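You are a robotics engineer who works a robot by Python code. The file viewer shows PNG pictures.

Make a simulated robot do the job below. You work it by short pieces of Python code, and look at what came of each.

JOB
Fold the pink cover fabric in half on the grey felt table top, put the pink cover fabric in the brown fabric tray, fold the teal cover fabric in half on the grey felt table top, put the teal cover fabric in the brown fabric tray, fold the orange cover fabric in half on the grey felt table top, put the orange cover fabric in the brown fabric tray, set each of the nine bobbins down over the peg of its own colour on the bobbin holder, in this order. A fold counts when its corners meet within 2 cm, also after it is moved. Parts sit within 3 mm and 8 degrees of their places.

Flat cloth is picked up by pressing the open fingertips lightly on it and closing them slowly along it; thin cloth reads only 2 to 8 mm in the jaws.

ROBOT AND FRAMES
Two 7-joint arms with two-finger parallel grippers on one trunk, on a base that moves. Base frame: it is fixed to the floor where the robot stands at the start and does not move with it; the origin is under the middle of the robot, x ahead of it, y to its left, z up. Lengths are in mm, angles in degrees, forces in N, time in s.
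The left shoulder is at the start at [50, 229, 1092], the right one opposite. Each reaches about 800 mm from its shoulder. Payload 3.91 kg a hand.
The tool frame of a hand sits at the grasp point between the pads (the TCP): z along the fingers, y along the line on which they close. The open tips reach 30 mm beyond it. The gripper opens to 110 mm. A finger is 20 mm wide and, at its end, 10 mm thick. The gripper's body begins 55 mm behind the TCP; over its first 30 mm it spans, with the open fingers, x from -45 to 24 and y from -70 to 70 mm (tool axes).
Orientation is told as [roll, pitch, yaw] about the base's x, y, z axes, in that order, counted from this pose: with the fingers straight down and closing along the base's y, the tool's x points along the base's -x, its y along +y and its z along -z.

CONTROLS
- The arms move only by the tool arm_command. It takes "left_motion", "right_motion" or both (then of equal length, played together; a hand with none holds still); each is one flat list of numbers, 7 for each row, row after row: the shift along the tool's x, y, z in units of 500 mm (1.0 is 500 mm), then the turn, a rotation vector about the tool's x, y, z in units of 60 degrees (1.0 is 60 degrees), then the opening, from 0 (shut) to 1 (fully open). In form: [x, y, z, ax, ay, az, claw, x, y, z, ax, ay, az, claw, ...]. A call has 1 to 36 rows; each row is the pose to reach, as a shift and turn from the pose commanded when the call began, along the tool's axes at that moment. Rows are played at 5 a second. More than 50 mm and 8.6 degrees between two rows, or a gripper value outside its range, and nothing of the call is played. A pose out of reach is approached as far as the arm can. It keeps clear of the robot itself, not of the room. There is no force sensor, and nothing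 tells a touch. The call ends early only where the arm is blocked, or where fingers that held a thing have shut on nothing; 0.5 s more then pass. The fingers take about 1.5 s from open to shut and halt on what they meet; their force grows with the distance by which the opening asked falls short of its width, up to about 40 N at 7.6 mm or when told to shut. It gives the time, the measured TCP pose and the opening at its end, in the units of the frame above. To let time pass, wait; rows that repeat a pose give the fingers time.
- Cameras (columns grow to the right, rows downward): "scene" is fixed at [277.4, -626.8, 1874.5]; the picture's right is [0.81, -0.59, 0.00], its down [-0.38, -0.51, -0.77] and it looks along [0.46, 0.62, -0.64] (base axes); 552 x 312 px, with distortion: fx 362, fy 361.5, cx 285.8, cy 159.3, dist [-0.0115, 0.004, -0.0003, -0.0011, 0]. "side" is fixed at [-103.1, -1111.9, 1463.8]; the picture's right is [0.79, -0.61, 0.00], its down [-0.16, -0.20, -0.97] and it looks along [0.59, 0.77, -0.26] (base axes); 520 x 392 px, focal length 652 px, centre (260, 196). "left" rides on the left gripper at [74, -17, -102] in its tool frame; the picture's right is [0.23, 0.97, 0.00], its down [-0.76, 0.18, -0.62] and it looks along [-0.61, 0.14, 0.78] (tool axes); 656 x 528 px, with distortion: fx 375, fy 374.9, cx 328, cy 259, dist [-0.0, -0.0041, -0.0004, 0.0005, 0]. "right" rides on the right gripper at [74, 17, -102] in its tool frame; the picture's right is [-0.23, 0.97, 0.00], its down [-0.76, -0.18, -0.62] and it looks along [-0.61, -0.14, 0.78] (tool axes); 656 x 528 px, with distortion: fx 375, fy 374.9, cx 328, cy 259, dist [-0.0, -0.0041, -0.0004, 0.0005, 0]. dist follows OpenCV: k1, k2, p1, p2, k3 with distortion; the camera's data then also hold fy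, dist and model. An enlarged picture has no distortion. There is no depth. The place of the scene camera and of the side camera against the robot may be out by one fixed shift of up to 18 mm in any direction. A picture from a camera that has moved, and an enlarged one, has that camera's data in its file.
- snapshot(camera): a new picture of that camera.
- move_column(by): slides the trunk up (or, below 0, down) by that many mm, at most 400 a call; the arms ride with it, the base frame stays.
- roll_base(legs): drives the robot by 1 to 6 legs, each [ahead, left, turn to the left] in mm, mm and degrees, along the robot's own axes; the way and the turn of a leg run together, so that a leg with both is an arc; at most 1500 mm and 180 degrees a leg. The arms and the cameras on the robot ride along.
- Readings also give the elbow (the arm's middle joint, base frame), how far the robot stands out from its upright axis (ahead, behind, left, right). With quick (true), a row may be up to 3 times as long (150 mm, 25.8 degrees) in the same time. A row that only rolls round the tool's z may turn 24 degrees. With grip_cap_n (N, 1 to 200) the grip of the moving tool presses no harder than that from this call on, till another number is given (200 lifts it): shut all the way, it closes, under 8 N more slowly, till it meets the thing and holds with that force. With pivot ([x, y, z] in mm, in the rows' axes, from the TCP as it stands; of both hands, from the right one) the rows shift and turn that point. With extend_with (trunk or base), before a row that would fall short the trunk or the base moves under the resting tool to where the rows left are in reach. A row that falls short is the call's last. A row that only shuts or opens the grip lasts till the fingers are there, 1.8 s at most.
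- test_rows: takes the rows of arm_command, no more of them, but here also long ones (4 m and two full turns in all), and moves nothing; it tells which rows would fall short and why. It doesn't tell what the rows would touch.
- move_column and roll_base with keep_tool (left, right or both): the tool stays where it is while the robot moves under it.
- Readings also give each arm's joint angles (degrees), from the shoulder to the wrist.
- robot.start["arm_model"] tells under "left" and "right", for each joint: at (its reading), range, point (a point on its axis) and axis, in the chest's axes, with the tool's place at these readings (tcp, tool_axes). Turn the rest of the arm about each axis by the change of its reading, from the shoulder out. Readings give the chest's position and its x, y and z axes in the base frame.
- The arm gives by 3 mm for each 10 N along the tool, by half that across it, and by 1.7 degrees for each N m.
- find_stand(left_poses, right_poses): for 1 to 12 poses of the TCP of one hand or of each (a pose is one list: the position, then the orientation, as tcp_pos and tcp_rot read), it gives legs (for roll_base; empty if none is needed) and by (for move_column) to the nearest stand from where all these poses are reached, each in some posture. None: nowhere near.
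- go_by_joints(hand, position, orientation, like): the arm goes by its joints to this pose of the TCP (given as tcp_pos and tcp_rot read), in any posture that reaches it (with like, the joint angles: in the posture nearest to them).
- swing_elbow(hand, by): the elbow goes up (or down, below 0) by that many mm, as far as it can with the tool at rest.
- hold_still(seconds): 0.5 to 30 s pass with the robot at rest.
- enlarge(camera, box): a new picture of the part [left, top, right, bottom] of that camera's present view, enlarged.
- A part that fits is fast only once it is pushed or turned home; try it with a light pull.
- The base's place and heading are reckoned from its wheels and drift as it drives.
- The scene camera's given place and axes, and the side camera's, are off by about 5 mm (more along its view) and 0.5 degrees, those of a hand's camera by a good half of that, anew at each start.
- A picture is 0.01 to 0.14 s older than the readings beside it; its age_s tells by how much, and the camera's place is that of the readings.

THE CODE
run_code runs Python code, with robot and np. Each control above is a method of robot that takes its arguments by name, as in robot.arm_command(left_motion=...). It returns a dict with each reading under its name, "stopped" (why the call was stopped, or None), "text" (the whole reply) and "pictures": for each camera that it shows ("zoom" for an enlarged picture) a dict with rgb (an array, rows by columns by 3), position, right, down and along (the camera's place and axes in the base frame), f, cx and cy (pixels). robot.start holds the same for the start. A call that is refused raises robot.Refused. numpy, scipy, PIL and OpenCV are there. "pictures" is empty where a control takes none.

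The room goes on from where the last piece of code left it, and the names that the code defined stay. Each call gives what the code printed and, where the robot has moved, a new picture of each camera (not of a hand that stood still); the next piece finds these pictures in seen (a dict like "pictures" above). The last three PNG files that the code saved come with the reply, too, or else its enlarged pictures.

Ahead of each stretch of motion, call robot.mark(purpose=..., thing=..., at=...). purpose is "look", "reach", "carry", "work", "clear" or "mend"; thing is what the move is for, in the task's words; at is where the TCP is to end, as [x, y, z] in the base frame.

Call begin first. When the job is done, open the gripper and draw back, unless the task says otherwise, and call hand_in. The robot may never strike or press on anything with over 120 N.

Request:
begin()

```text
The code runs in /workdir/runs/start0.
t: 0.0
left_tcp_pos: [406.3, 314.3, 1287.5]
left_tcp_rot: [0.0, -0.3, -0.1]
left_width: 109.9
left_joint angles: [-18.2, 146.9, 41.0, 66.9, 139.1, -113.8, 18.5]
left_elbow: [147.9, 387.0, 1341.0]
right_tcp_pos: [285.8, -46.5, 1284.7]
right_tcp_rot: [0.5, 0.4, 0.0]
right_width: 109.9
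right_joint angles: [159.1, 17.1, -105.6, 82.5, -25.3, 106.2, -114.1]
right_elbow: [163.0, -302.2, 1371.9]
trunk travel left (down, up): [-312.0, 191.0]
robot x, y, heading: [-1.2, -1.0, -0.1]
stands out: [450.0, 300.0, 460.0, 370.0]
chest position: [-0.2, 0.0, 1092.0]
chest axes: [[1.0, 0.0, 0.0], [0.0, 1.0, 0.0], [0.0, 0.0, 1.0]]
at 0 s; pictures: scene, right, left, side
```

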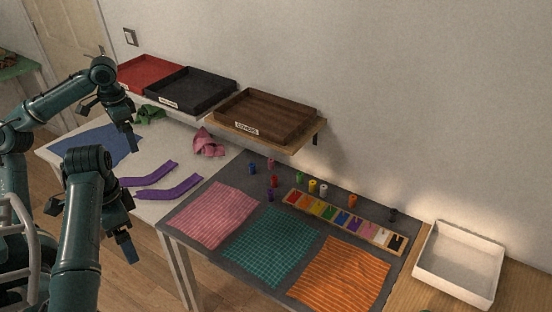

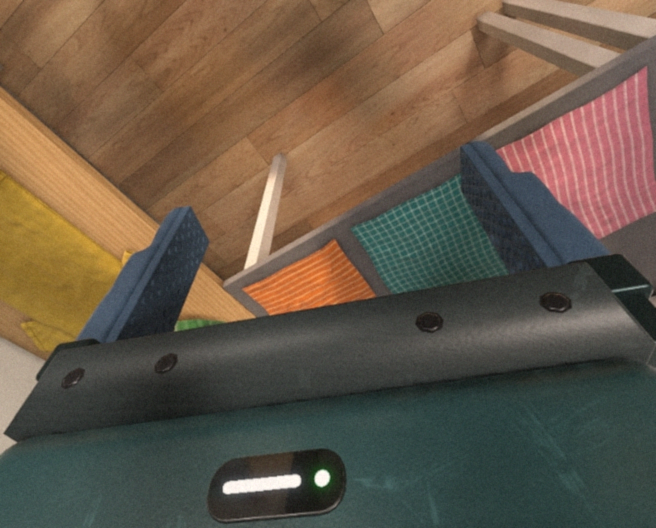

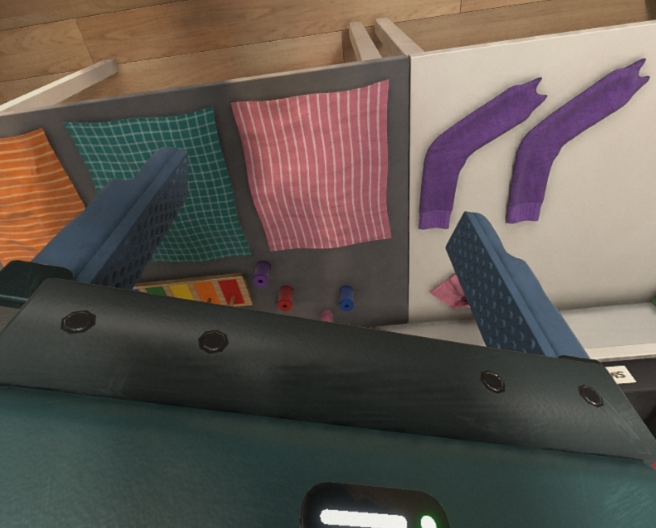

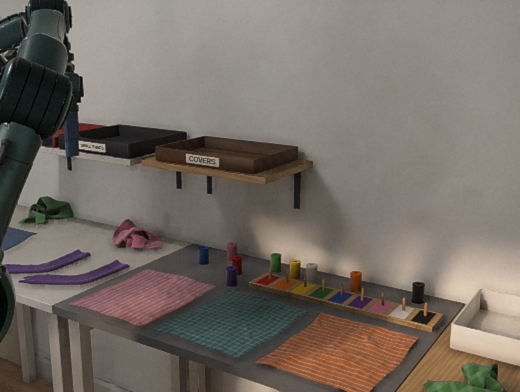

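```python
import json, pickle, os
from PIL import Image
print(robot.start.keys())
for k,v in robot.start['pictures'].items():
    print(k,{a:(b if a!='rgb' else b.shape) for a,b in v.items()})
print(robot.start['arm_model'])
print(robot.start['text'])
def sv(p,n):
    Image.fromarray(p['rgb']).save(n)
a=robot.enlarge(camera='scene',box=[150,140,430,312]); print(a['text']); print({a:(b if a!='rgb' else b.shape) for a,b in a['pictures']['zoom'].items()})
Z1=a['pictures']['zoom']
b=robot.enlarge(camera='side',box=[180,220,460,340]); Z2=b['pictures']['zoom']
c=robot.enlarge(camera='side',box=[120,110,330,220]); Z3=c['pictures']['zoom']
```

```text
dict_keys(['stopped', 'text', 't', 'left_tcp_pos', 'left_tcp_rot', 'left_width', 'left_joint angles', 'left_elbow', 'right_tcp_pos', 'right_tcp_rot', 'right_width', 'right_joint angles', 'right_elbow', 'trunk travel left (down, up)', 'robot x, y, heading', 'stands out', 'chest position', 'chest axes', 'pictures', 'arm_model'])
scene {'position': array([ 277.4, -626.8, 1874.5]), 'right': array([ 0.8051, -0.5932,  0.    ]), 'down': array([-0.3779, -0.5128, -0.7709]), 'along': array([ 0.4573,  0.6206, -0.637 ]), 'f': 362.0, 'cx': 285.8, 'cy': 159.3, 'fy': 361.5, 'dist': array([-0.0115,  0.004 , -0.0003, -0.0011,  0.    ]), 'model': 'radial', 'age_s': 0.044, 'rgb': (312, 552, 3)}
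right {'position': array([ 214. ,  -30.8, 1387.6]), 'right': array([0.2277, 0.9737, 0.0071]), 'down': array([ 0.7659, -0.1836,  0.6162]), 'along': array([ 0.6013, -0.1348, -0.7876]), 'f': 375.0, 'cx': 328.0, 'cy': 259.0, 'fy': 374.9, 'dist': array([-0.    , -0.0041, -0.0004,  0.0005,  0.    ]), 'model': 'radial', 'age_s': 0.026, 'rgb': (528, 656, 3)}
left {'position': array([ 331.6,  298. , 1389.5]), 'right': array([-2.246e-01,  9.745e-01, -5.000e-04]), 'down': array([0.7587, 0.1752, 0.6273]), 'along': array([ 0.6114,  0.1405, -0.7787]), 'f': 375.0, 'cx': 328.0, 'cy': 259.0, 'fy': 374.9, 'dist': array([-0.    , -0.0041, -0.0004,  0.0005,  0.    ]), 'model': 'radial', 'age_s': 0.054, 'rgb': (528, 656, 3)}
side {'position': array([ -103.1, -1111.9,  1463.8]), 'right': array([ 0.7948, -0.6069,  0.    ]), 'down': array([-0.1561, -0.2044, -0.9664]), 'along': array([ 0.5865,  0.7681, -0.2572]), 'f': 651.6, 'cx': 260.0, 'cy': 196.0, 'age_s': 0.051, 'rgb': (392, 520, 3)}
{'left': {'at': [-18.16, 146.88, 41.03, 66.95, 139.1, -113.82, 18.48], 'range': [[-66.0, 170.0], [-23.0, 147.0], [-147.0, 147.0], [2.0, 144.0], [-164.0, 164.0], [-115.0, 115.0], [-172.0, 172.0]], 'point': [[50.0, 164.6, 0.0], [50.0, 229.0, 0.0], [74.3, 279.8, 74.0], [147.5, 387.4, 248.8], [228.8, 373.7, 301.9], [405.2, 314.2, 385.3], [405.5, 314.2, 330.3]], 'axis': [[0.0, -1.0, 0.0], [0.9502, 0.0, -0.3117], [-0.261, -0.5464, -0.7958], [0.4953, 0.6318, -0.5963], [-0.8646, 0.2919, -0.4089], [-0.3192, -0.9477, -0.0016], [-0.0057, 0.0002, 1.0]], 'slides': [False, False, False, False, False, False, False], 'tcp': [406.3, 314.2, 195.3], 'tool_axes': [[-1.0, 0.0023, -0.0057], [0.0023, 1.0, -0.0002], [0.0057, -0.0002, -1.0]]}, 'right': {'at': [159.08, 17.14, -105.63, 82.5, -25.29, 106.23, -114.14], 'range': [[-66.0, 170.0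], [-23.0, 147.0], [-147.0, 147.0], [2.0, 144.0], [-164.0, 164.0], [-115.0, 115.0], [-172.0, 172.0]], 'point': [[50.0, -164.6, 0.0], [50.0, -229.0, 0.0], [81.7, -256.4, 83.0], [162.8, -302.0, 280.1], [206.6, -226.3, 324.6], [287.0, -48.1, 382.5], [286.7, -47.6, 327.5]], 'axis': [[0.0, -1.0, 0.0], [0.9341, 0.0, -0.3571], [0.3412, -0.2948, 0.8926], [-0.8712, 0.2575, 0.418], [0.3946, 0.8739, 0.284], [-0.9125, 0.409, 0.0093], [-0.0066, 0.0082, -0.9999]], 'slides': [False, False, False, False, False, False, False], 'tcp': [285.8, -46.5, 192.6], 'tool_axes': [[-1.0, 0.0, 0.0066], [0.0001, 1.0, 0.0082], [-0.0066, 0.0082, -0.9999]]}}
t: 0.0
left_tcp_pos: [406.3, 314.3, 1287.5]
left_tcp_rot: [0.0, -0.3, -0.1]
left_width: 109.9
left_joint angles: [-18.2, 146.9, 41.0, 66.9, 139.1, -113.8, 18.5]
left_elbow: [147.9, 387.0, 1341.0]
right_tcp_pos: [285.8, -46.5, 1284.7]
right_tcp_rot: [0.5, 0.4, 0.0]
right_width: 109.9
right_joint angles: [159.1, 17.1, -105.6, 82.5, -25.3, 106.2, -114.1]
right_elbow: [163.0, -302.2, 1371.9]
trunk travel left (down, up): [-312.0, 191.0]
robot x, y, heading: [-1.2, -1.0, -0.1]
stands out: [450.0, 300.0, 460.0, 370.0]
chest position: [-0.2, 0.0, 1092.0]
chest axes: [[1.0, 0.0, 0.0], [0.0, 1.0, 0.0], [0.0, 0.0, 1.0]]
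1.82 times; it has an f, cx and cy of its own
{'position': array([ 277.4, -626.8, 1874.5]), 'right': array([ 0.8051, -0.5932,  0.    ]), 'down': array([-0.3779, -0.5128, -0.7709]), 'along': array([ 0.4573,  0.6206, -0.637 ]), 'f': 658.1, 'cx': 267.8, 'cy': 35.2, 'age_s': 0.044, 'rgb': (315, 552, 3)}
at 0 s; pictures: 002_zoom.png, 003_zoom.png, 004_zoom.png
```

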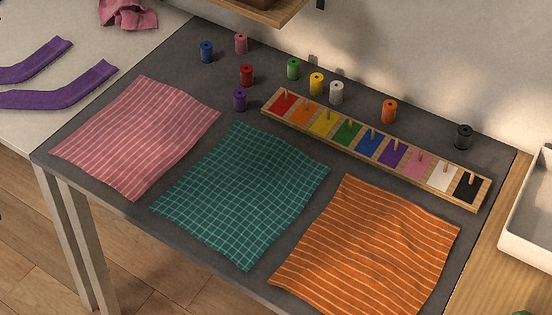

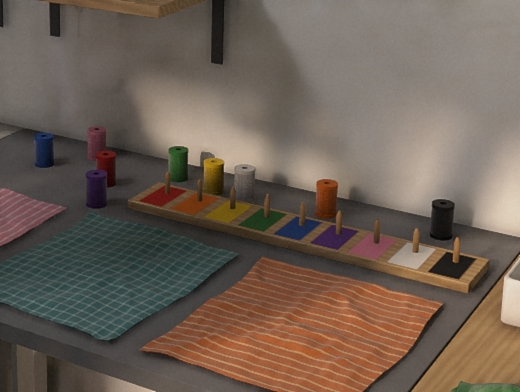

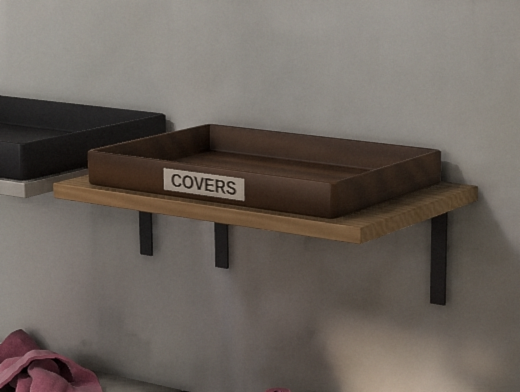

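```python
import cv2
from scipy.spatial.transform import Rotation as Rot
np.set_printoptions(precision=1,suppress=True,linewidth=150)
def ray(p,u,v):
    fx=p['f'];fy=p.get('fy',fx)
    if 'dist' in p:
        K=np.array([[fx,0,p['cx']],[0,fy,p['cy']],[0,0,1.]])
        x,y=cv2.undistortPoints(np.array([[[u,v]]],float),K,np.array(p['dist'],float))[0,0]
    else:
        x=(u-p['cx'])/fx;y=(v-p['cy'])/fy
    d=np.array(p['along'])+x*np.array(p['right'])+y*np.array(p['down'])
    return np.array(p['position'],float),d/np.linalg.norm(d)
def onz(p,u,v,z):
    o,d=ray(p,u,v); return o+d*(z-o[2])/d[2]
def proj(p,X):
    X=np.array(X,float)-p['position']
    c=np.array([X@p['right'],X@p['down'],X@p['along']])
    fx=p['f'];fy=p.get('fy',fx)
    if 'dist' in p:
        K=np.array([[fx,0,p['cx']],[0,fy,p['cy']],[0,0,1.]])
        return cv2.projectPoints(c[None],np.zeros(3),np.zeros(3),K,np.array(p['dist'],float))[0][0,0]
    return np.array([p['cx']+fx*c[0]/c[2],p['cy']+fy*c[1]/c[2]])
def tri(*obs):
    A=np.zeros((3,3));b=np.zeros(3);R=[]
    for p,u,v in obs:
        o,d=ray(p,u,v);M=np.eye(3)-np.outer(d,d);A+=M;b+=M@o;R.append((o,M))
    X=np.linalg.solve(A,b)
    return X,[round(float(np.linalg.norm(M@(X-o))),1) for o,M in R]
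def zoom(cam,box):
    return robot.enlarge(camera=cam,box=[int(b) for b in box])['pictures']['zoom']
def show(p,name,s=2,box=None,grid=None):
    im=p['rgb'] if isinstance(p,dict) else p
    x0=y0=0
    if box is not None:
        x0,y0,x1,y1=box; im=im[y0:y1,x0:x1]
    im=cv2.resize(im,None,fx=s,fy=s,interpolation=cv2.INTER_CUBIC)
    Image.fromarray(im).save(name)
S0=robot.start['pictures']
ZA=zoom('scene',[155,170,275,255])
ZB=zoom('scene',[215,195,335,295])
ZC=zoom('scene',[280,225,400,312])
print(ZA['rgb'].shape,ZB['rgb'].shape,ZC['rgb'].shape)
```

```text
(315, 552, 3) (315, 552, 3) (315, 552, 3)
at 0 s; pictures: 005_zoom.png, 006_zoom.png, 007_zoom.png
```

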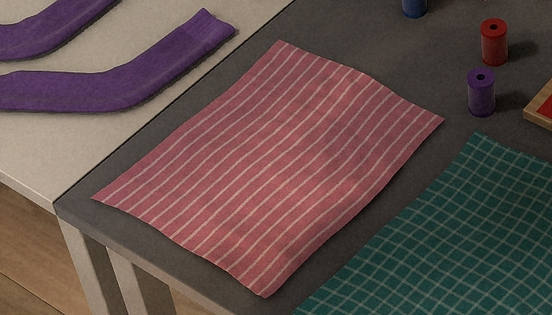

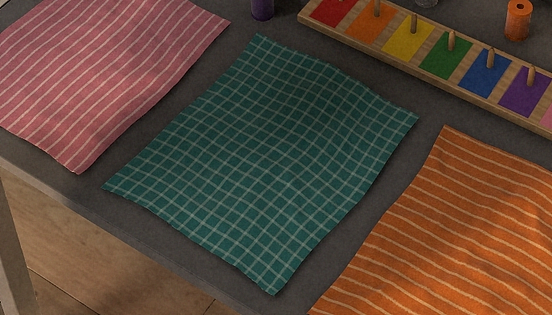

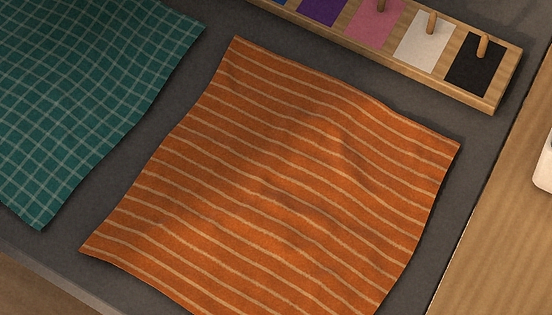

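```python
ZD=zoom('side',[45,240,255,380])
ZE=zoom('side',[230,280,470,392])
ZF=zoom('left',[30,40,430,340])
print(ZD['rgb'].shape,ZE['rgb'].shape,ZF['rgb'].shape)
```

```text
(392, 520, 3) (392, 520, 3) (527, 656, 3)
at 0 s; pictures: 008_zoom.png, 009_zoom.png, 010_zoom.png
```

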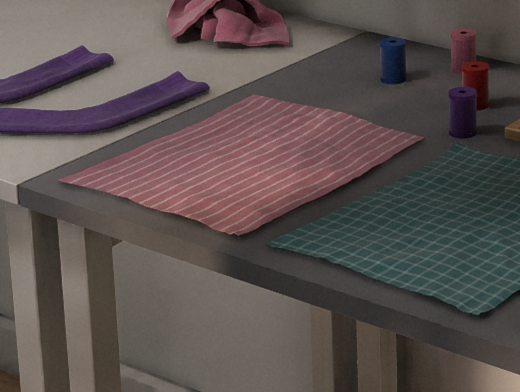

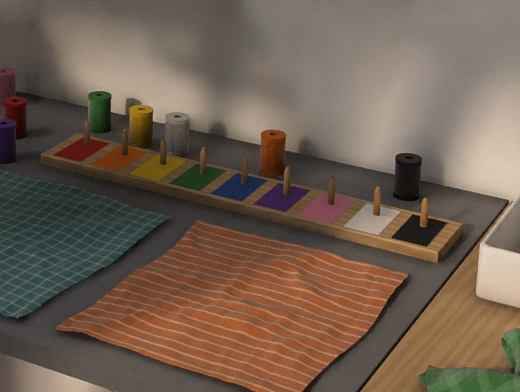

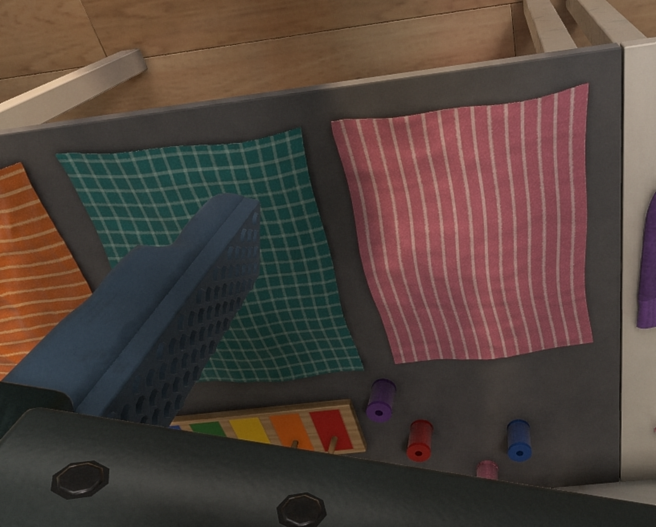

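```python
pts={
'pink_nearL':[(ZA,91,198),(ZD,58,180),(ZF,588,84)],
'pink_farL':[(ZA,279,40),(ZD,253,95),(ZF,592,342)],
'pink_farR':[(ZA,445,119),(ZD,424,139),(ZF,395,363)],
'pink_nearR':[(ZA,266,298),(ZD,237,235),(ZF,331,122)],
'teal_nearL':[(ZB,101,188),(ZD,268,245),(ZF,302,128)],
'teal_farL':[(ZB,257,33),(ZD,456,143),(ZF,363,369)],
'teal_nearR':[(ZB,275,295),(ZD,478,314),(ZF,56,154)],
'teal_farR':[(ZB,419,115),(ZE,171,217)],
'or_nearL':[(ZC,79,250),(ZE,56,329),(ZF,22,162)],
'or_farL':[(ZC,235,36),(ZE,198,221)],
'or_farR':[(ZC,461,144),(ZE,409,275)],
'table_nearL':[(ZA,54,201),(ZD,19,184),(ZF,621,43)],
'purple_top':[(ZA,481,77),(ZD,462,91),(ZF,379,413)],
'red_top':[(ZA,494,27),(ZD,475,65),(ZF,419,454)],
'blue_top':[(ZD,392,41),(ZF,519,454)],
}
for k,o in pts.items():
    X,e=tri(*o); 
    s=''
    if len(o)==3:
        s=str([tri(o[0],o[1])[0],tri(o[0],o[2])[0],tri(o[1],o[2])[0]])
    print(k,X,e,s)
```

```text
pink_nearL [451.3 422.4 761.7] [2.4, 4.6, 4.0] [array([448.6, 419.5, 763.3]), array([453.9, 422.9, 758.1]), array([451.2, 423.2, 763. ])]
pink_farL [733.  524.1 761.4] [1.6, 6.0, 6.6] [array([731.8, 528. , 757.2]), array([734.5, 521.6, 764.7]), array([733.2, 524.8, 762. ])]
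pink_farR [820.9 288.9 763.2] [0.7, 6.7, 6.1] [array([824. , 298.4, 754.1]), array([821.5, 286.9, 768.3]), array([820.4, 288.7, 763.2])]
pink_nearR [539.6 189.  766.2] [2.2, 6.2, 4.2] [array([539.1, 193.1, 762.3]), array([542.4, 187.7, 766.8]), array([538.3, 189.4, 767.1])]
teal_nearL [554.1 159.9 761.9] [0.9, 3.4, 3.3] [array([553. , 161. , 760.5]), array([555.7, 159.2, 762.1]), array([554. , 160.4, 762.4])]
teal_farL [836.6 249.9 767.2] [0.2, 6.2, 6.1] [array([838.9, 257.3, 759.4]), array([837.3, 248.2, 771.6]), array([836.5, 250. , 767.3])]
teal_nearR [633.7 -77.1 768.5] [3.1, 5.9, 3.2] [array([636.5, -70.8, 761. ]), array([635.7, -78.2, 771.2]), array([631.8, -77.3, 768.7])]
teal_farR [926.9  27.6 752.3] [2.3, 2.3] 
or_nearL [ 651.9 -114.1  766.1] [2.5, 4.7, 2.7] [array([ 655.2, -107.9,  758.5]), array([ 652.9, -114.5,  769.5]), array([ 650.6, -114.8,  765.8])]
or_farL [939.3  -5.7 756. ] [2.3, 2.3] 
or_farR [1031.7 -239.9  754.1] [2.9, 2.9] 
table_nearL [415.3 441.2 760.5] [2.7, 3.2, 0.5] [array([415.5, 442.8, 759.5]), array([417. , 441.3, 758.7]), array([413.9, 441.1, 761.5])]
purple_top [866.1 280.  812. ] [0.5, 6.1, 5.9] [array([868.7, 287.4, 804.5]), array([866.8, 278.3, 816.1]), array([865.8, 280.1, 812.2])]
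red_top [926.7 340.3 812. ] [0.8, 6.3, 6.8] [array([929.2, 347.7, 804.3]), array([926.8, 338.3, 816.8]), array([926.9, 340.6, 812.2])]
blue_top [896.1 471.  812.2] [7.1, 7.1]
at 0 s; pictures: none, as the robot has not moved
```

```python
ZG=zoom('scene',[190,75,340,165])
ZH=zoom('scene',[235,145,335,215])
ZI=zoom('scene',[310,185,430,265])
```

```text
at 0 s; pictures: 011_zoom.png, 012_zoom.png, 013_zoom.png
```

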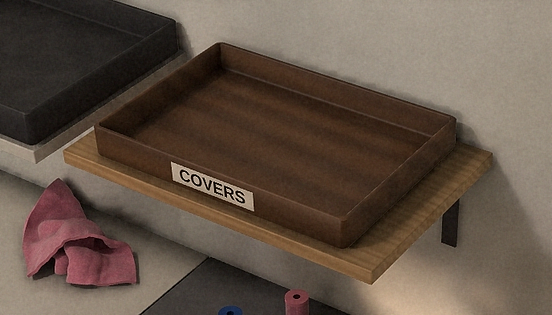

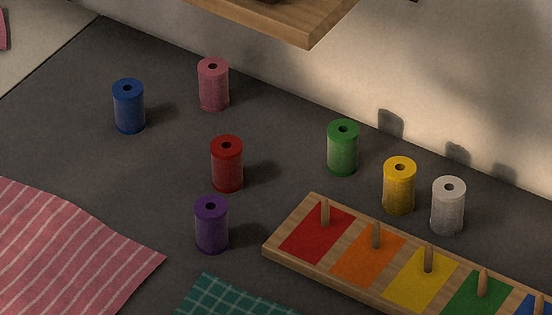

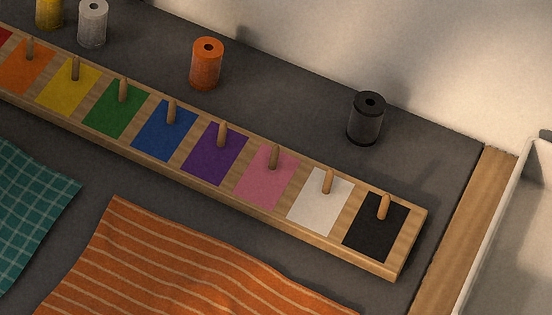

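```python
th=np.radians(19.5)
U=np.array([np.cos(th),np.sin(th),0]);V=np.array([-np.sin(th),np.cos(th),0])
def T(X): return np.array([X@U,X@V,X[2]])
pts2={
'tray_nearL_top':[(ZG,95,125),(Z3,88,150)],
'tray_farL_top':[(ZG,220,42),(Z3,210,124)],
'tray_farR_top':[(ZG,456,117),(Z3,441,150)],
'tray_nearR_top':[(ZG,343,220),(Z3,331,183)],
'tray_nearR_bot':[(ZG,343,249),(Z3,331,218)],
'shelf_nearR_top':[(ZG,372,270),(Z3,360,227)],
'shelf_nearR_bot':[(ZG,372,284),(Z3,360,243)],
'shelf_nearL_top':[(ZG,63,150),(Z3,54,183)],
'shelf_farR_top':[(ZG,494,154),(Z3,478,187)],
'bracket_bot':[(ZG,449,246),(Z3,438,304)],
'blue':[(ZH,127.5,87.5),(Z2,44,135)],
'pink':[(ZH,212,66),(Z2,96,129)],
'red':[(ZH,226,145),(Z2,106,153)],
'purple':[(ZH,210,206),(Z2,96,173)],
'green':[(ZH,343,129),(Z2,178,149)],
'yellow':[(ZH,400,167),(Z2,214,161)],
'white':[(ZH,449,187),(Z2,245,167)],
'orange':[(ZI,208,47),(Z2,327,182)],
'black':[(ZI,370,102),(Z2,443,202)],
'peg_red':[(ZH,325,199),(Z2,167,172)],
'peg_black':[(ZI,387,193),(Z2,457,236)],
'peg_black_base':[(ZI,382,217),(Z2,456,262)],
'holder_nearR':[(ZI,396,274),(Z2,470,282)],
'holder_nearL':[(ZH,262,246),(Z2,128,200)],
'holder_farR':[(ZI,428,209),(Z2,489,260)],
'table_farR':[(ZI,485,144),(ZE,508,199)],
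'table_farL':[(ZH,101,15),(ZD,368,32)],
}
for k,o in {**pts,**pts2}.items():
    X,e=tri(*o); print(k,X,e,T(X))
```

```text
pink_nearL [451.3 422.4 761.7] [2.4, 4.6, 4.0] [566.4 247.5 761.7]
pink_farL [733.  524.1 761.4] [1.6, 6.0, 6.6] [865.9 249.4 761.4]
pink_farR [820.9 288.9 763.2] [0.7, 6.7, 6.1] [870.2  -1.6 763.2]
pink_nearR [539.6 189.  766.2] [2.2, 6.2, 4.2] [571.7  -2.  766.2]
teal_nearL [554.1 159.9 761.9] [0.9, 3.4, 3.3] [575.7 -34.2 761.9]
teal_farL [836.6 249.9 767.2] [0.2, 6.2, 6.1] [872.1 -43.7 767.2]
teal_nearR [633.7 -77.1 768.5] [3.1, 5.9, 3.2] [ 571.6 -284.2  768.5]
teal_farR [926.9  27.6 752.3] [2.3, 2.3] [ 882.9 -283.4  752.3]
or_nearL [ 651.9 -114.1  766.1] [2.5, 4.7, 2.7] [ 576.4 -325.1  766.1]
or_farL [939.3  -5.7 756. ] [2.3, 2.3] [ 883.5 -318.9  756. ]
or_farR [1031.7 -239.9  754.1] [2.9, 2.9] [ 892.4 -570.5  754.1]
table_nearL [415.3 441.2 760.5] [2.7, 3.2, 0.5] [538.8 277.3 760.5]
purple_top [866.1 280.  812. ] [0.5, 6.1, 5.9] [909.9 -25.2 812. ]
red_top [926.7 340.3 812. ] [0.8, 6.3, 6.8] [987.1  11.5 812. ]
blue_top [896.1 471.  812.2] [7.1, 7.1] [1001.9  144.8  812.2]
tray_nearL_top [ 763.2  507.8 1126. ] [0.4, 0.4] [ 889.   223.9 1126. ]
tray_farL_top [ 980.8  593.1 1122.2] [1.0, 1.0] [1122.6  231.7 1122.2]
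tray_farR_top [1104.4  289.8 1119.8] [0.4, 0.4] [1137.8  -95.5 1119.8]
tray_nearR_top [ 882.   204.  1122.9] [0.7, 0.7] [ 899.5 -102.1 1122.9]
tray_nearR_bot [ 882.5  204.8 1085.4] [0.7, 0.7] [ 900.3 -101.5 1085.4]
shelf_nearR_top [ 887.3  161.8 1083.1] [0.6, 0.6] [ 890.5 -143.7 1083.1]
shelf_nearR_bot [ 886.1  160.  1066.7] [0.6, 0.6] [ 888.7 -145.  1066.7]
shelf_nearL_top [ 735.6  542.6 1085.5] [0.1, 0.1] [ 874.5  265.9 1085.5]
shelf_farR_top [1131.9  253.4 1078.6] [0.7, 0.7] [1151.6 -139.  1078.6]
bracket_bot [1108.3  293.7  932.3] [0.7, 0.7] [1142.8  -93.1  932.3]
blue [897.2 477.1 805.5] [1.6, 1.6] [1005.   150.2  805.5]
pink [987.8 458.  802.1] [1.9, 1.9] [1084.   102.   802.1]
red [928.2 346.4 805.7] [1.4, 1.4] [990.6  16.7 805.7]
purple [868.1 287.1 804.7] [1.7, 1.7] [914.1 -19.2 804.7]
green [1037.1  301.1  801.4] [1.9, 1.9] [1078.1  -62.4  801.4]
yellow [1047.4  225.2  801.5] [1.8, 1.8] [1062.5 -137.4  801.5]
white [1066.9  175.5  802.2] [1.6, 1.6] [1064.2 -190.7  802.2]
orange [1124.3   58.   801.1] [1.9, 1.9] [1079.2 -320.7  801.1]
black [1201.7  -95.2  800.6] [2.3, 2.3] [1101.  -490.8  800.6]
peg_red [962.8 234.4 800.3] [2.3, 2.3] [ 985.8 -100.4  800.3]
peg_black [1124.5 -182.   800.2] [2.4, 2.4] [ 999.2 -547.   800.2]
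peg_black_base [1127.  -182.4  762.2] [3.1, 3.1] [1001.5 -548.1  762.2]
holder_nearR [1084.2 -236.5  766.7] [1.3, 1.3] [ 943.1 -584.9  766.7]
holder_nearL [897.5 245.8 767.5] [2.1, 2.1] [928.1 -67.9 767.5]
holder_farR [1173.  -201.3  759.2] [3.3, 3.3] [1038.5 -581.3  759.2]
table_farR [1295.  -177.8  748.9] [4.1, 4.1] [1161.4 -599.9  748.9]
table_farL [972.5 658.9 750.4] [1.8, 1.8] [1136.7  296.4  750.4]
at 0 s; pictures: none, as the robot has not moved
```

```python
th=np.radians(21.2)
U=np.array([np.cos(th),np.sin(th),0]);V=np.array([-np.sin(th),np.cos(th),0]);Zh=np.array([0,0,1.])
def W(u,v,z): return u*U+v*V+z*Zh
for k,o in {**pts,**pts2}.items():
    X,e=tri(*o); print(k,T(X))
R0=np.diag([-1.,1,-1])
def RM(rpy): return Rot.from_euler('xyz',rpy,degrees=True).as_matrix()@R0
def RPY(R): return Rot.from_matrix(R@R0.T).as_euler('xyz',degrees=True)
print(RM([0.5,0.4,0]).round(4).tolist())
def pose(u,v,z,pitch=0,yaw=0,roll=0): return [float(a) for a in list(W(u,v,z))+[roll,pitch,21.2+yaw]]
for pit in (0,-30,-50):
    r=robot.find_stand(left_poses=[pose(1070,140,1270,pit),pose(940,140,1125,pit)],right_poses=[pose(1070,-70,1270,pit),pose(940,-70,1125,pit)])
    print(pit,r['text'])
r=robot.find_stand(left_poses=[pose(860,210,790),pose(590,210,790)],right_poses=[pose(860,0,790),pose(590,0,790)])
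print(r['text'])
ZR=zoom('scene',[0,40,200,312])
ZS=zoom('side',[0,0,200,392])
```

```text
pink_nearL [573.5 230.6 761.7]
pink_farL [872.9 223.6 761.4]
pink_farR [869.8 -27.5 763.2]
pink_nearR [571.4 -18.9 766.2]
teal_nearL [574.5 -51.3 761.9]
teal_farL [870.4 -69.5 767.2]
teal_nearR [ 562.9 -301.   768.5]
teal_farR [ 874.1 -309.5  752.3]
or_nearL [ 566.5 -342.1  766.1]
or_farL [ 873.6 -344.9  756. ]
or_farR [ 875.1 -596.8  754.1]
table_nearL [546.8 261.1 760.5]
purple_top [908.8 -52.2 812. ]
red_top [987.  -17.8 812. ]
blue_top [1005.8  115.   812.2]
tray_nearL_top [ 895.2  197.4 1126. ]
tray_farL_top [1129.   198.3 1122.2]
tray_farR_top [1134.5 -129.2 1119.8]
tray_nearR_top [ 896.1 -128.8 1122.9]
tray_nearR_bot [ 896.9 -128.2 1085.4]
shelf_nearR_top [ 885.8 -170.  1083.1]
shelf_nearR_bot [ 884.  -171.3 1066.7]
shelf_nearL_top [ 882.   239.8 1085.5]
shelf_farR_top [1147.  -173.1 1078.6]
bracket_bot [1139.5 -126.9  932.3]
blue [1009.   120.3  805.5]
pink [1086.5   69.8  802.1]
red [990.7 -12.7 805.7]
purple [913.2 -46.3 804.7]
green [1075.7  -94.3  801.4]
yellow [1058.  -168.8  801.5]
white [1058.1 -222.2  802.2]
orange [1069.2 -352.6  801.1]
black [1085.9 -523.3  800.6]
peg_red [ 982.4 -129.6  800.3]
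peg_black [ 982.6 -576.4  800.2]
peg_black_base [ 984.8 -577.6  762.2]
holder_nearR [ 925.3 -612.6  766.7]
holder_nearL [925.7 -95.4 767.5]
holder_farR [1020.8 -611.9  759.2]
table_farR [1143.1 -634.1  748.9]
table_farL [1145.   262.6  750.4]
[[-1.0, 0.0001, -0.007], [0.0, 1.0, 0.0087], [0.007, 0.0087, -0.9999]]
0 legs: None
by: None
-30 legs: None
by: None
-50 legs: None
by: None
legs: [[375.0, 75.0, 0.0], [0.0, 0.0, 30.0]]
by: 0.0
at 0 s; pictures: scene, side, 018_zoom.png, 019_zoom.png
```

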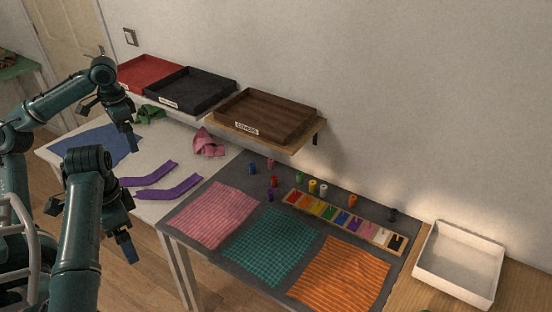

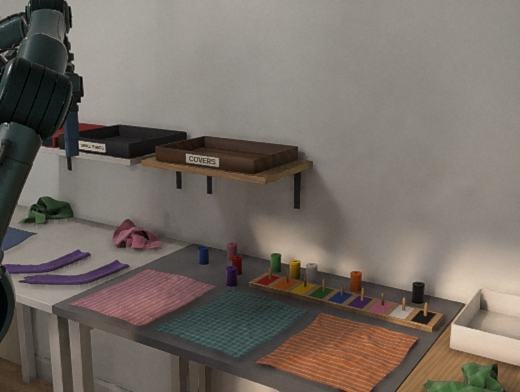

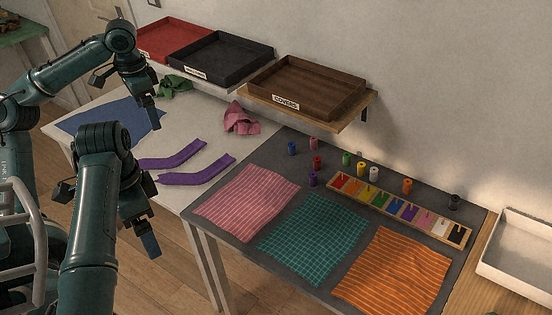

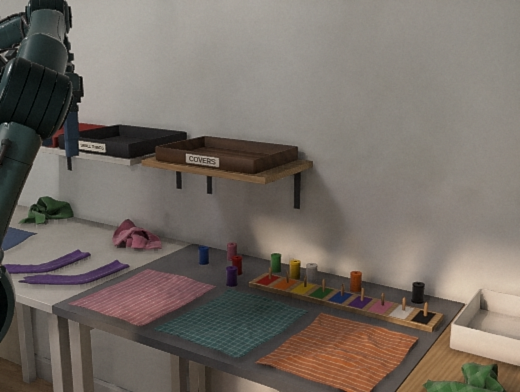

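```python
for u in (800,900,950,1000,1050,1100,1200):
    for v in (100,-200):
        r=robot.find_stand(left_poses=[pose(u,v,900)])
        L=r['legs']
        print(u,v,r['legs'],r['by'], None if not L else T(np.array([L[0][0],L[0][1],0])))
for p in [(-900,0,900),(0,1200,900),(0,1500,900),(-1300,0,900)]:
    r=robot.find_stand(left_poses=[list(p)+[0,0,0]]);print(p,r['legs'],r['by'])
```

```text
800 100 [[225.0, 0.0, 0.0]] 0.0 [209.8 -81.4   0. ]
800 -200 [[300.0, 0.0, 0.0]] 0.0 [ 279.7 -108.5    0. ]
900 100 [[300.0, 75.0, 0.0]] 0.0 [306.8 -38.6   0. ]
900 -200 [[375.0, -75.0, 0.0]] 0.0 [ 322.5 -205.5    0. ]
950 100 [[375.0, 0.0, 0.0]] 0.0 [ 349.6 -135.6    0. ]
950 -200 [[450.0, -150.0, 0.0]] 0.0 [ 365.3 -302.6    0. ]
1000 100 [[300.0, 75.0, 0.0], [0.0, 0.0, -30.0]] 0.0 [306.8 -38.6   0. ]
1000 -200 [[375.0, -75.0, 0.0], [0.0, 0.0, -30.0]] 0.0 [ 322.5 -205.5    0. ]
1050 100 [[300.0, 75.0, 0.0], [0.0, 0.0, -30.0]] 0.0 [306.8 -38.6   0. ]
1050 -200 [[375.0, -75.0, 0.0], [0.0, 0.0, -60.0]] 0.0 [ 322.5 -205.5    0. ]
1100 100 [[375.0, 75.0, 0.0], [0.0, 0.0, -60.0]] -200.0 [376.7 -65.7   0. ]
1100 -200 [[375.0, -75.0, 0.0], [0.0, 0.0, -60.0]] 0.0 [ 322.5 -205.5    0. ]
1200 100 None None None
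1200 -200 None None None
(-900, 0, 900) [[-525.0, 0.0, 0.0]] 0.0
(0, 1200, 900) [[0.0, 525.0, 0.0]] 0.0
(0, 1500, 900) [[0.0, 825.0, 0.0]] 0.0
(-1300, 0, 900) [[-675.0, 0.0, 0.0], [0.0, 0.0, 60.0]] 0.0
at 0 s; pictures: scene, side
```

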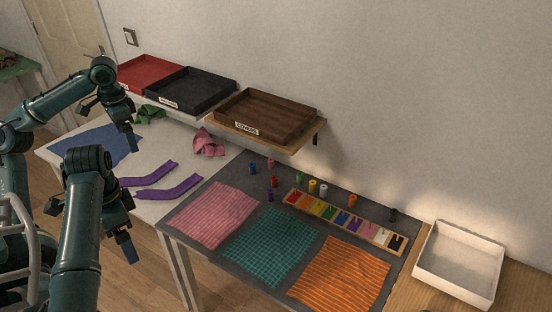

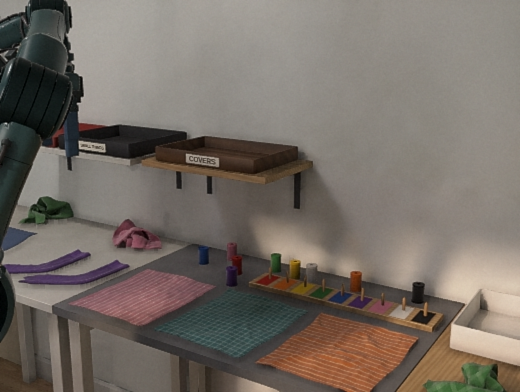

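```python
from scipy.optimize import least_squares
AM=robot.start['arm_model']
def fk(h,q,allp=False):
    m=AM[h];R=np.eye(3);t=np.zeros(3);P=[]
    for i in range(7):
        a=np.array(m['axis'][i]);a=a/np.linalg.norm(a);p=np.array(m['point'][i])
        P.append(R@p+t)
        Ri=Rot.from_rotvec(a*np.radians(q[i]-m['at'][i])).as_matrix()
        t=R@(p-Ri@p)+t;R=R@Ri
    X=R@np.array(m['tcp'])+t;Rt=R@np.array(m['tool_axes']).T
    return (X,Rt,P) if allp else (X,Rt)
RNG=np.array(AM['left']['range'])
def ik(h,X,R,q0,w=0.02,qref=None):
    qref=np.array(q0 if qref is None else qref,float)
    def f(q):
        x,r=fk(h,q)
        return np.r_[x-X,Rot.from_matrix(r@R.T).as_rotvec()*300,w*(q-qref)]
    s=least_squares(f,np.clip(q0,RNG[:,0]+2.1,RNG[:,1]-2.1),bounds=(RNG[:,0]+2,RNG[:,1]-2))
    return s.x,np.linalg.norm(s.fun[:6])
def Rz(a): return Rot.from_euler('z',a,degrees=True).as_matrix()
def Ry(a): return Rot.from_euler('y',a,degrees=True).as_matrix()
def Rx(a): return Rot.from_euler('x',a,degrees=True).as_matrix()
# orientation in table axes: tilt>0 = fingers point away from the robot
def RT(yaw,tilt=0,az=0): return Rz(az)@Ry(-tilt)@Rz(yaw)@R0
for h in ('left','right'):
    print(h,fk(h,[0,0,0,0,0,0,0],True))
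    print(fk(h,[40,30,0,70,0,0,0],True))
def chk(stand,dz,way,yaws=(-90,90),q0s=None):
    su,sv,hd=stand
    for h,yaw,k in (('left',yaws[0],0),('right',yaws[1],1)):
        q=np.array(q0s[k],float)
        for (u,vl,vr,z,tilt) in way:
            R=RT(yaw,tilt);X=np.array([u,(vl,vr)[k],z])-30*R[:,2]
            Xc=Rz(-hd)@(X-np.array([su,sv,1092+dz]));Rc=Rz(-hd)@R
            q,e=ik(h,Xc,Rc,q)
            P=fk(h,q,True)[2]
            print(h,(u,z,tilt),q.round(0),'err %.1f'%e,'elbow',P[3].round(0),'wrist',P[5].round(0),'d %.0f'%np.linalg.norm(P[5]-P[1]))
```

```text
left (array([  49.9,  229.1, -800. ]), array([[-1., -0., -0.],
       [-0.,  1., -0.],
       [ 0., -0., -1.]]), [array([ 50. , 164.6,   0. ]), array([ 50., 229.,   0.]), array([ 50., 229., -93.]), array([  70.,  229., -310.]), array([  50.,  229., -406.]), array([  49.9,  229.1, -610. ]), array([  49.9,  229.1, -665. ])])
(array([689.1, 477.3, -24.9]), array([[ 0.3, -0.3,  0.9],
       [ 0.5,  0.9,  0.2],
       [-0.8,  0.4,  0.4]]), [array([ 50. , 164.6,   0. ]), array([ 50., 229.,   0.]), array([101.8, 275.5, -61.7]), array([ 237.9,  384. , -192.8]), array([ 330.5,  409.9, -173.5]), array([516.1, 444.8, -96.5]), array([566.2, 454.2, -75.8])])
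right (array([  49.9, -229.1, -799.9]), array([[-1., -0., -0.],
       [-0.,  1., -0.],
       [ 0., -0., -1.]]), [array([  50. , -164.6,    0. ]), array([  50., -229.,    0.]), array([  50., -229.,  -93.]), array([  70., -229., -310.]), array([  50. , -229. , -406.1]), array([  50. , -229.1, -610. ]), array([  50., -229., -665.])])
(array([ 689. , -477.2,  -25. ]), array([[ 0.3,  0.3,  0.9],
       [-0.5,  0.9, -0.2],
       [-0.8, -0.4,  0.4]]), [array([  50. , -164.6,    0. ]), array([  50., -229.,    0.]), array([ 101.8, -275.5,  -61.7]), array([ 237.9, -384. , -192.8]), array([ 330.6, -409.8, -173.4]), array([ 516.1, -444.7,  -96.5]), array([ 566.2, -454.1,  -75.9])])
at 0 s; pictures: none, as the robot has not moved
```

```python
wayP=[(722,205,0,880,0),(722,205,0,760,0),(780,205,0,940,20),(840,205,0,910,35),(670,205,0,768,35),(680,205,0,760,0),(700,205,0,940,20),(760,180,-25,1150,40),(800,150,-55,1320,50),(1095,130,-75,1310,60),(1095,130,-75,1245,55),(945,130,-75,1105,25)]
for q0 in ([[30,40,0,80,0,-70,0]]*2,):
    chk((340,-40,0),60,wayP,q0s=q0)
```

```text
left (722, 880, 0) [  37.   48.  -36.  121.   65. -113.  -39.] err 0.0 elbow [ 194.  452. -162.] wrist [382. 245. -52.] d 336
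left (722, 760, 0) [ 26.  47. -44. 112.  52. -96. -44.] err 0.0 elbow [ 161.  448. -190.] wrist [ 382.  245. -172.] d 374
left (780, 940, 20) [  42.   50.  -34.  125.   56. -107.  -40.] err 0.0 elbow [ 203.  458. -144.] wrist [365. 245.  -5.] d 315
left (840, 910, 35) [ 36.  50. -38. 122.  38. -88. -42.] err 0.0 elbow [ 186.  458. -160.] wrist [374. 245. -62.] d 330
left (670, 768, 35) [  0.  65. -49. 138.   3. -68. -17.] err 0.0 elbow [  63.  504. -144.] wrist [ 204.  245. -204.] d 256
left (680, 760, 0) [ 21.  52. -44. 121.  52. -94. -40.] err 0.0 elbow [ 136.  466. -182.] wrist [ 340.  245. -172.] d 338
left (700, 940, 20) [  35.   59.  -30.  142.   61. -106.  -30.] err 1.1 elbow [ 161.  489. -130.] wrist [286. 245.  -5.] d 237
left (760, 1150, 40) [  85.   52.  -43.  132.   75. -113.  -24.] err 0.0 elbow [251. 466.  -4.] wrist [279. 220. 167.] d 283
left (800, 1320, 50) [ 114.   40.  -54.  107.   75. -113.  -32.] err 0.0 elbow [272. 415. 111.] wrist [291. 190. 309.] d 394
left (1095, 1310, 60) [110.  14. -68.  43.  55. -69. -62.] err 0.0 elbow [335. 284. 111.] wrist [564. 170. 268.] d 583
left (1095, 1245, 55) [104.  17. -70.  49.  56. -70. -59.] err 0.0 elbow [341. 300.  82.] wrist [575. 170. 219.] d 572
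left (945, 1105, 25) [ 97.  31. -72.  81.  73. -96. -44.] err 0.0 elbow [322. 373.  38.] wrist [512. 170. 152.] d 490
right (722, 880, 0) [  58.    4.  -65.   98.   58. -113.  -10.] err 0.0 elbow [ 317. -233. -160.] wrist [382.  40. -52.] d 431
right (722, 760, 0) [ 49.   6. -74.  90.  49. -98. -16.] err 0.0 elbow [ 288. -244. -200.] wrist [ 382.   40. -172.] d 461
right (780, 940, 20) [  66.    5.  -67.  102.   47. -112.  -11.] err 0.0 elbow [ 336. -236. -120.] wrist [365.  40.  -5.] d 414
right (840, 910, 35) [ 65.   8. -76.  99.  32. -99. -11.] err 0.0 elbow [ 334. -251. -125.] wrist [374.  40. -62.] d 426
right (670, 768, 35) [  46.    8.  -97.  113.   10. -103.    9.] err 0.0 elbow [ 270. -253. -218.] wrist [ 204.   40. -204.] d 371
right (680, 760, 0) [  45.    7.  -75.   98.   46. -101.  -10.] err 0.0 elbow [ 273. -250. -215.] wrist [ 340.   40. -172.] d 431
right (700, 940, 20) [  71.    6.  -76.  116.   56. -113.    8.] err 0.0 elbow [ 345. -240.  -97.] wrist [285.  40.  -5.] d 357
right (760, 1150, 40) [ 104.   10.  -69.  112.   70. -113.    3.] err 0.0 elbow [ 348. -264.   80.] wrist [279.  15. 166.] d 374
right (800, 1320, 50) [ 120.   12.  -63.   94.   70. -113.  -17.] err 0.0 elbow [ 311. -276.  161.] wrist [292. -15. 309.] d 447
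right (1095, 1310, 60) [116. -14. -73.  10.  59. -62. -63.] err 0.5 elbow [ 314. -136.  135.] wrist [564. -35. 268.] d 611
right (1095, 1245, 55) [109.  -5. -76.  29.  57. -67. -54.] err 0.0 elbow [ 338. -181.  105.] wrist [575. -35. 219.] d 601
right (945, 1105, 25) [100.  12. -77.  70.  73. -94. -34.] err 0.0 elbow [ 352. -272.   60.] wrist [512. -35. 152.] d 524
at 0 s; pictures: none, as the robot has not moved
```

```python
RW=Rz(21.2)
LAST=dict(robot.start)
def upd(r):
    for k,v in r.items():
        if k not in('pictures',): LAST[k]=v
    return r
YAW={'left':-90,'right':90}
STAND=(340,-40)
def tipW(h,u,v,z,tilt=0,yaw=None):
    R=RW@RT(YAW[h] if yaw is None else yaw,tilt)
    return W(u,v,z)-30*R[:,2],R
# hover poses relative to the chest at the stand
tg={}
for h,v in (('left',205),('right',0)):
    R=RT(YAW[h]);X=np.array([722-STAND[0],v-STAND[1],900+30.])
    q,e=ik(h,X-np.array([0,0,1222]),R,[40,45,-40,110,55,-100,-40] if h=='left' else [58,10,-65,95,55,-105,-10])
    print(h,X,RPY(R),q,e); tg[h]=(X,R,q)
robot.mark(purpose='reach',thing='pink cover fabric',at=[float(a) for a in W(722,205,930)])
r=upd(robot.move_column(by=130));print(r['text'])
for h in ('left','right'):
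    X,R,q=tg[h]
    try:
        r=upd(robot.go_by_joints(hand=h,position=[float(a) for a in X],orientation=[float(a) for a in RPY(R)],like=[float(a) for a in q]));print(r['text'])
    except robot.Refused as e: print('refused',h,e)
```

```text
left [382. 245. 930.] [  0.   0. -90.] [  33.8   49.9  -41.8  118.2   60.6 -104.2  -40.2] 0.0014103091316930816
right [382.  40. 930.] [ 0.  0. 90.] [  54.9    6.   -70.4   95.6   55.3 -105.8  -11.5] 0.0004161317723225781
t: 2.1
left_tcp_pos: [406.6, 314.6, 1416.4]
left_tcp_rot: [0.0, -0.3, -0.1]
left_width: 109.9
left_joint angles: [-18.2, 146.7, 41.1, 67.1, 139.0, -113.7, 18.6]
left_elbow: [146.9, 387.9, 1471.0]
right_tcp_pos: [286.6, -46.7, 1413.7]
right_tcp_rot: [0.5, 0.4, 0.0]
right_width: 109.9
right_joint angles: [159.0, 17.2, -105.7, 82.6, -25.3, 106.1, -114.1]
right_elbow: [163.0, -302.0, 1501.9]
trunk travel left (down, up): [-442.0, 61.0]
robot x, y, heading: [-1.2, -1.0, -0.1]
stands out: [450.0, 300.0, 460.0, 370.0]
chest position: [0.2, -0.2, 1222.1]
chest axes: [[1.0, 0.0, -0.0002], [0.0, 1.0, 0.0], [0.0002, 0.0, 1.0]]
t: 6.0
left_tcp_pos: [382.3, 244.8, 930.1]
left_tcp_rot: [0.2, -0.1, -90.1]
left_width: 109.9
left_joint angles: [34.0, 50.0, -42.0, 118.3, 60.6, -104.0, -40.3]
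left_elbow: [179.0, 457.8, 1056.0]
right_tcp_pos: [286.0, -46.5, 1414.5]
right_tcp_rot: [0.4, 0.4, 0.0]
right_width: 109.9
right_joint angles: [159.1, 17.1, -105.6, 82.4, -25.3, 106.3, -114.2]
right_elbow: [163.0, -302.0, 1501.9]
trunk travel left (down, up): [-442.0, 61.0]
robot x, y, heading: [-1.2, -1.0, -0.1]
stands out: [450.0, 300.0, 530.0, 370.0]
chest position: [-0.0, -0.2, 1221.9]
chest axes: [[1.0, 0.0, 0.0], [0.0, 1.0, -0.0001], [0.0, 0.0001, 1.0]]
t: 13.2
left_tcp_pos: [381.8, 244.8, 929.8]
left_tcp_rot: [0.2, -0.1, -90.0]
left_width: 109.9
left_joint angles: [33.7, 50.1, -42.0, 118.3, 60.5, -103.8, -40.2]
left_elbow: [179.0, 458.0, 1056.9]
right_tcp_pos: [381.7, 39.8, 930.3]
right_tcp_rot: [-0.1, -0.3, 90.2]
right_width: 109.9
right_joint angles: [54.9, 6.2, -70.6, 95.9, 55.3, -105.4, -11.6]
right_elbow: [308.1, -244.0, 1050.0]
trunk travel left (down, up): [-442.0, 61.0]
robot x, y, heading: [-1.2, -1.0, -0.1]
stands out: [450.0, 300.0, 530.0, 300.0]
chest position: [0.2, 0.2, 1222.9]
chest axes: [[1.0, 0.0, 0.0], [0.0, 1.0, 0.0], [0.0, 0.0, 1.0]]
at 13 s; pictures: scene, right, left, side
```

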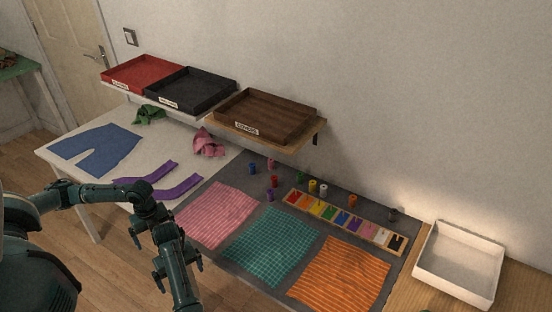

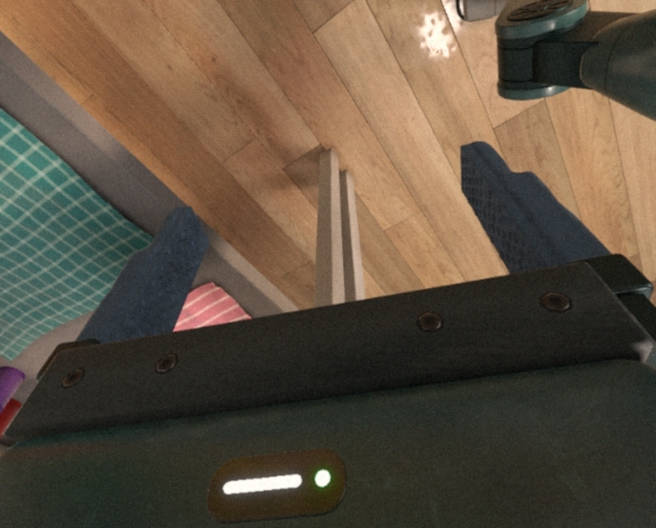

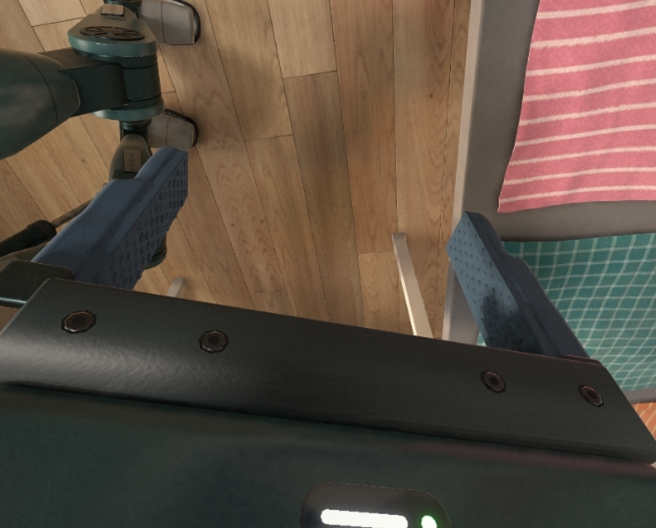

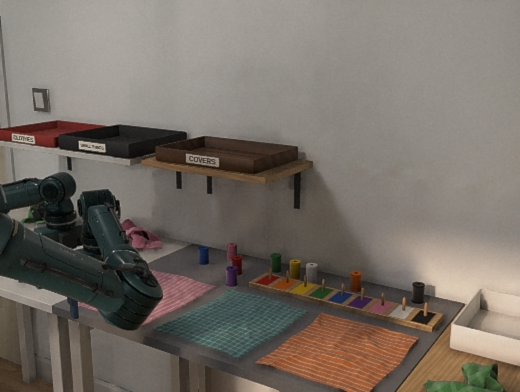

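```python
S1=dict(seen)
print('knee',tri((S1['left'],112,34),(S1['right'],541,10)))
print('toeL',onz(S1['left'],200,22,20),'toeR',onz(S1['left'],198,130,20))
print('pink nearR',tri((S1['left'],498,212),(ZF,331,122)),tri((S1['left'],498,212),(S1['right'],213,283)))
print('leg foot',T(onz(S1['right'],330,150,0)),T(onz(S1['left'],399,234,0)))
for z in (755,760,765): print(z,T(onz(S1['left'],484,0,z)),T(onz(S1['left'],461,220,z)),T(onz(ZF,621,43,z)),T(onz(ZF,0,133,z)))
```

```text
knee (array([  3.8, 124.2, 226.1]), [4.7, 4.7])
toeL [105.4 144.3  20. ] toeR [ 105.1 -111.4   20. ]
pink nearR (array([549.4, 184.5, 749.4]), [0.2, 0.2]) (array([539.8, 188.4, 755.8]), [4.4, 4.4])
leg foot [565.9 194.9   0. ] [ 591.2 -578.9    0. ]
755 [546.9 133.5 755. ] [545.3 -26.7 755. ] [548.2 261.6 755. ] [ 540.4 -358.3  755. ]
760 [545.2 134.1 760. ] [543.7 -23.2 760. ] [547.1 260.8 760. ] [ 539.4 -354.2  760. ]
765 [543.5 134.7 765. ] [542.1 -19.8 765. ] [546.1 260.  765. ] [ 538.5 -350.2  765. ]
at 13 s; pictures: none, as the robot has not moved
```

```python
def leg_to(u,v,hd=21.2):
    x,y,h=LAST['robot x, y, heading']
    d=Rz(-h)@(W(u,v,0)-np.array([x,y,0]));phi=hd-h
    k=1 if abs(phi)<0.5 else np.radians(phi/2)/np.sin(np.radians(phi/2))
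    d=Rz(-phi/2)@d*k
    return [float(d[0]),float(d[1]),float(phi)]
l=leg_to(335,-40);print(l)
robot.mark(purpose='reach',thing='pink cover fabric',at=[float(a) for a in W(722,205,930)])
r=upd(robot.roll_base(legs=[l]));print(r['text'])
def st():
    for h in ('left','right'):
        R=RM(LAST[h+'_tcp_rot']);X=np.array(LAST[h+'_tcp_pos'])
        print(h,'tcp',T(X),'tip',T(X+30*R[:,2]),'rot',np.array(LAST[h+'_tcp_rot']),'w',LAST[h+'_width'],'q',np.array(LAST[h+'_joint angles']).round(0))
    x,y,hd=LAST['robot x, y, heading'];print('base',T(np.array([x,y,0]))[:2],hd,'chest',T(np.array(LAST['chest position'])),'t',LAST['t'],'stopped',LAST['stopped'])
st()
```

```text
[339.9387383083294, 23.498518865959852, 21.3]
t: 16.0
left_tcp_pos: [596.5, 450.6, 930.0]
left_tcp_rot: [0.2, -0.1, -69.1]
left_width: 109.9
left_joint angles: [33.7, 50.0, -42.0, 118.3, 60.5, -103.8, -40.2]
left_elbow: [331.0, 576.9, 1057.0]
right_tcp_pos: [669.4, 259.4, 930.1]
right_tcp_rot: [0.1, 0.1, 111.1]
right_width: 109.9
right_joint angles: [55.0, 6.0, -70.6, 95.5, 55.5, -105.7, -11.6]
right_elbow: [701.0, -30.9, 1050.0]
trunk travel left (down, up): [-443.0, 60.0]
robot x, y, heading: [325.4, 87.9, 20.5]
stands out: [450.0, 300.0, 530.0, 300.0]
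chest position: [327.4, 85.8, 1222.9]
chest axes: [[0.9342, 0.3569, -0.0001], [-0.3569, 0.9342, 0.0], [0.0001, 0.0, 1.0]]
left tcp [719.1 204.4 930. ] tip [719.2 204.3 900. ] rot [  0.2  -0.1 -69.1] w 109.9 q [  34.   50.  -42.  118.   60. -104.  -40.]
right tcp [717.9  -0.2 930.1] tip [717.9  -0.3 900.1] rot [  0.1   0.1 111.1] w 109.9 q [  55.    6.  -71.   96.   56. -106.  -12.]
base [335.2 -35.7] 20.5 chest [ 336.3  -38.4 1222.9] t 16.0 stopped None
at 16 s; pictures: scene, right, left, side
```

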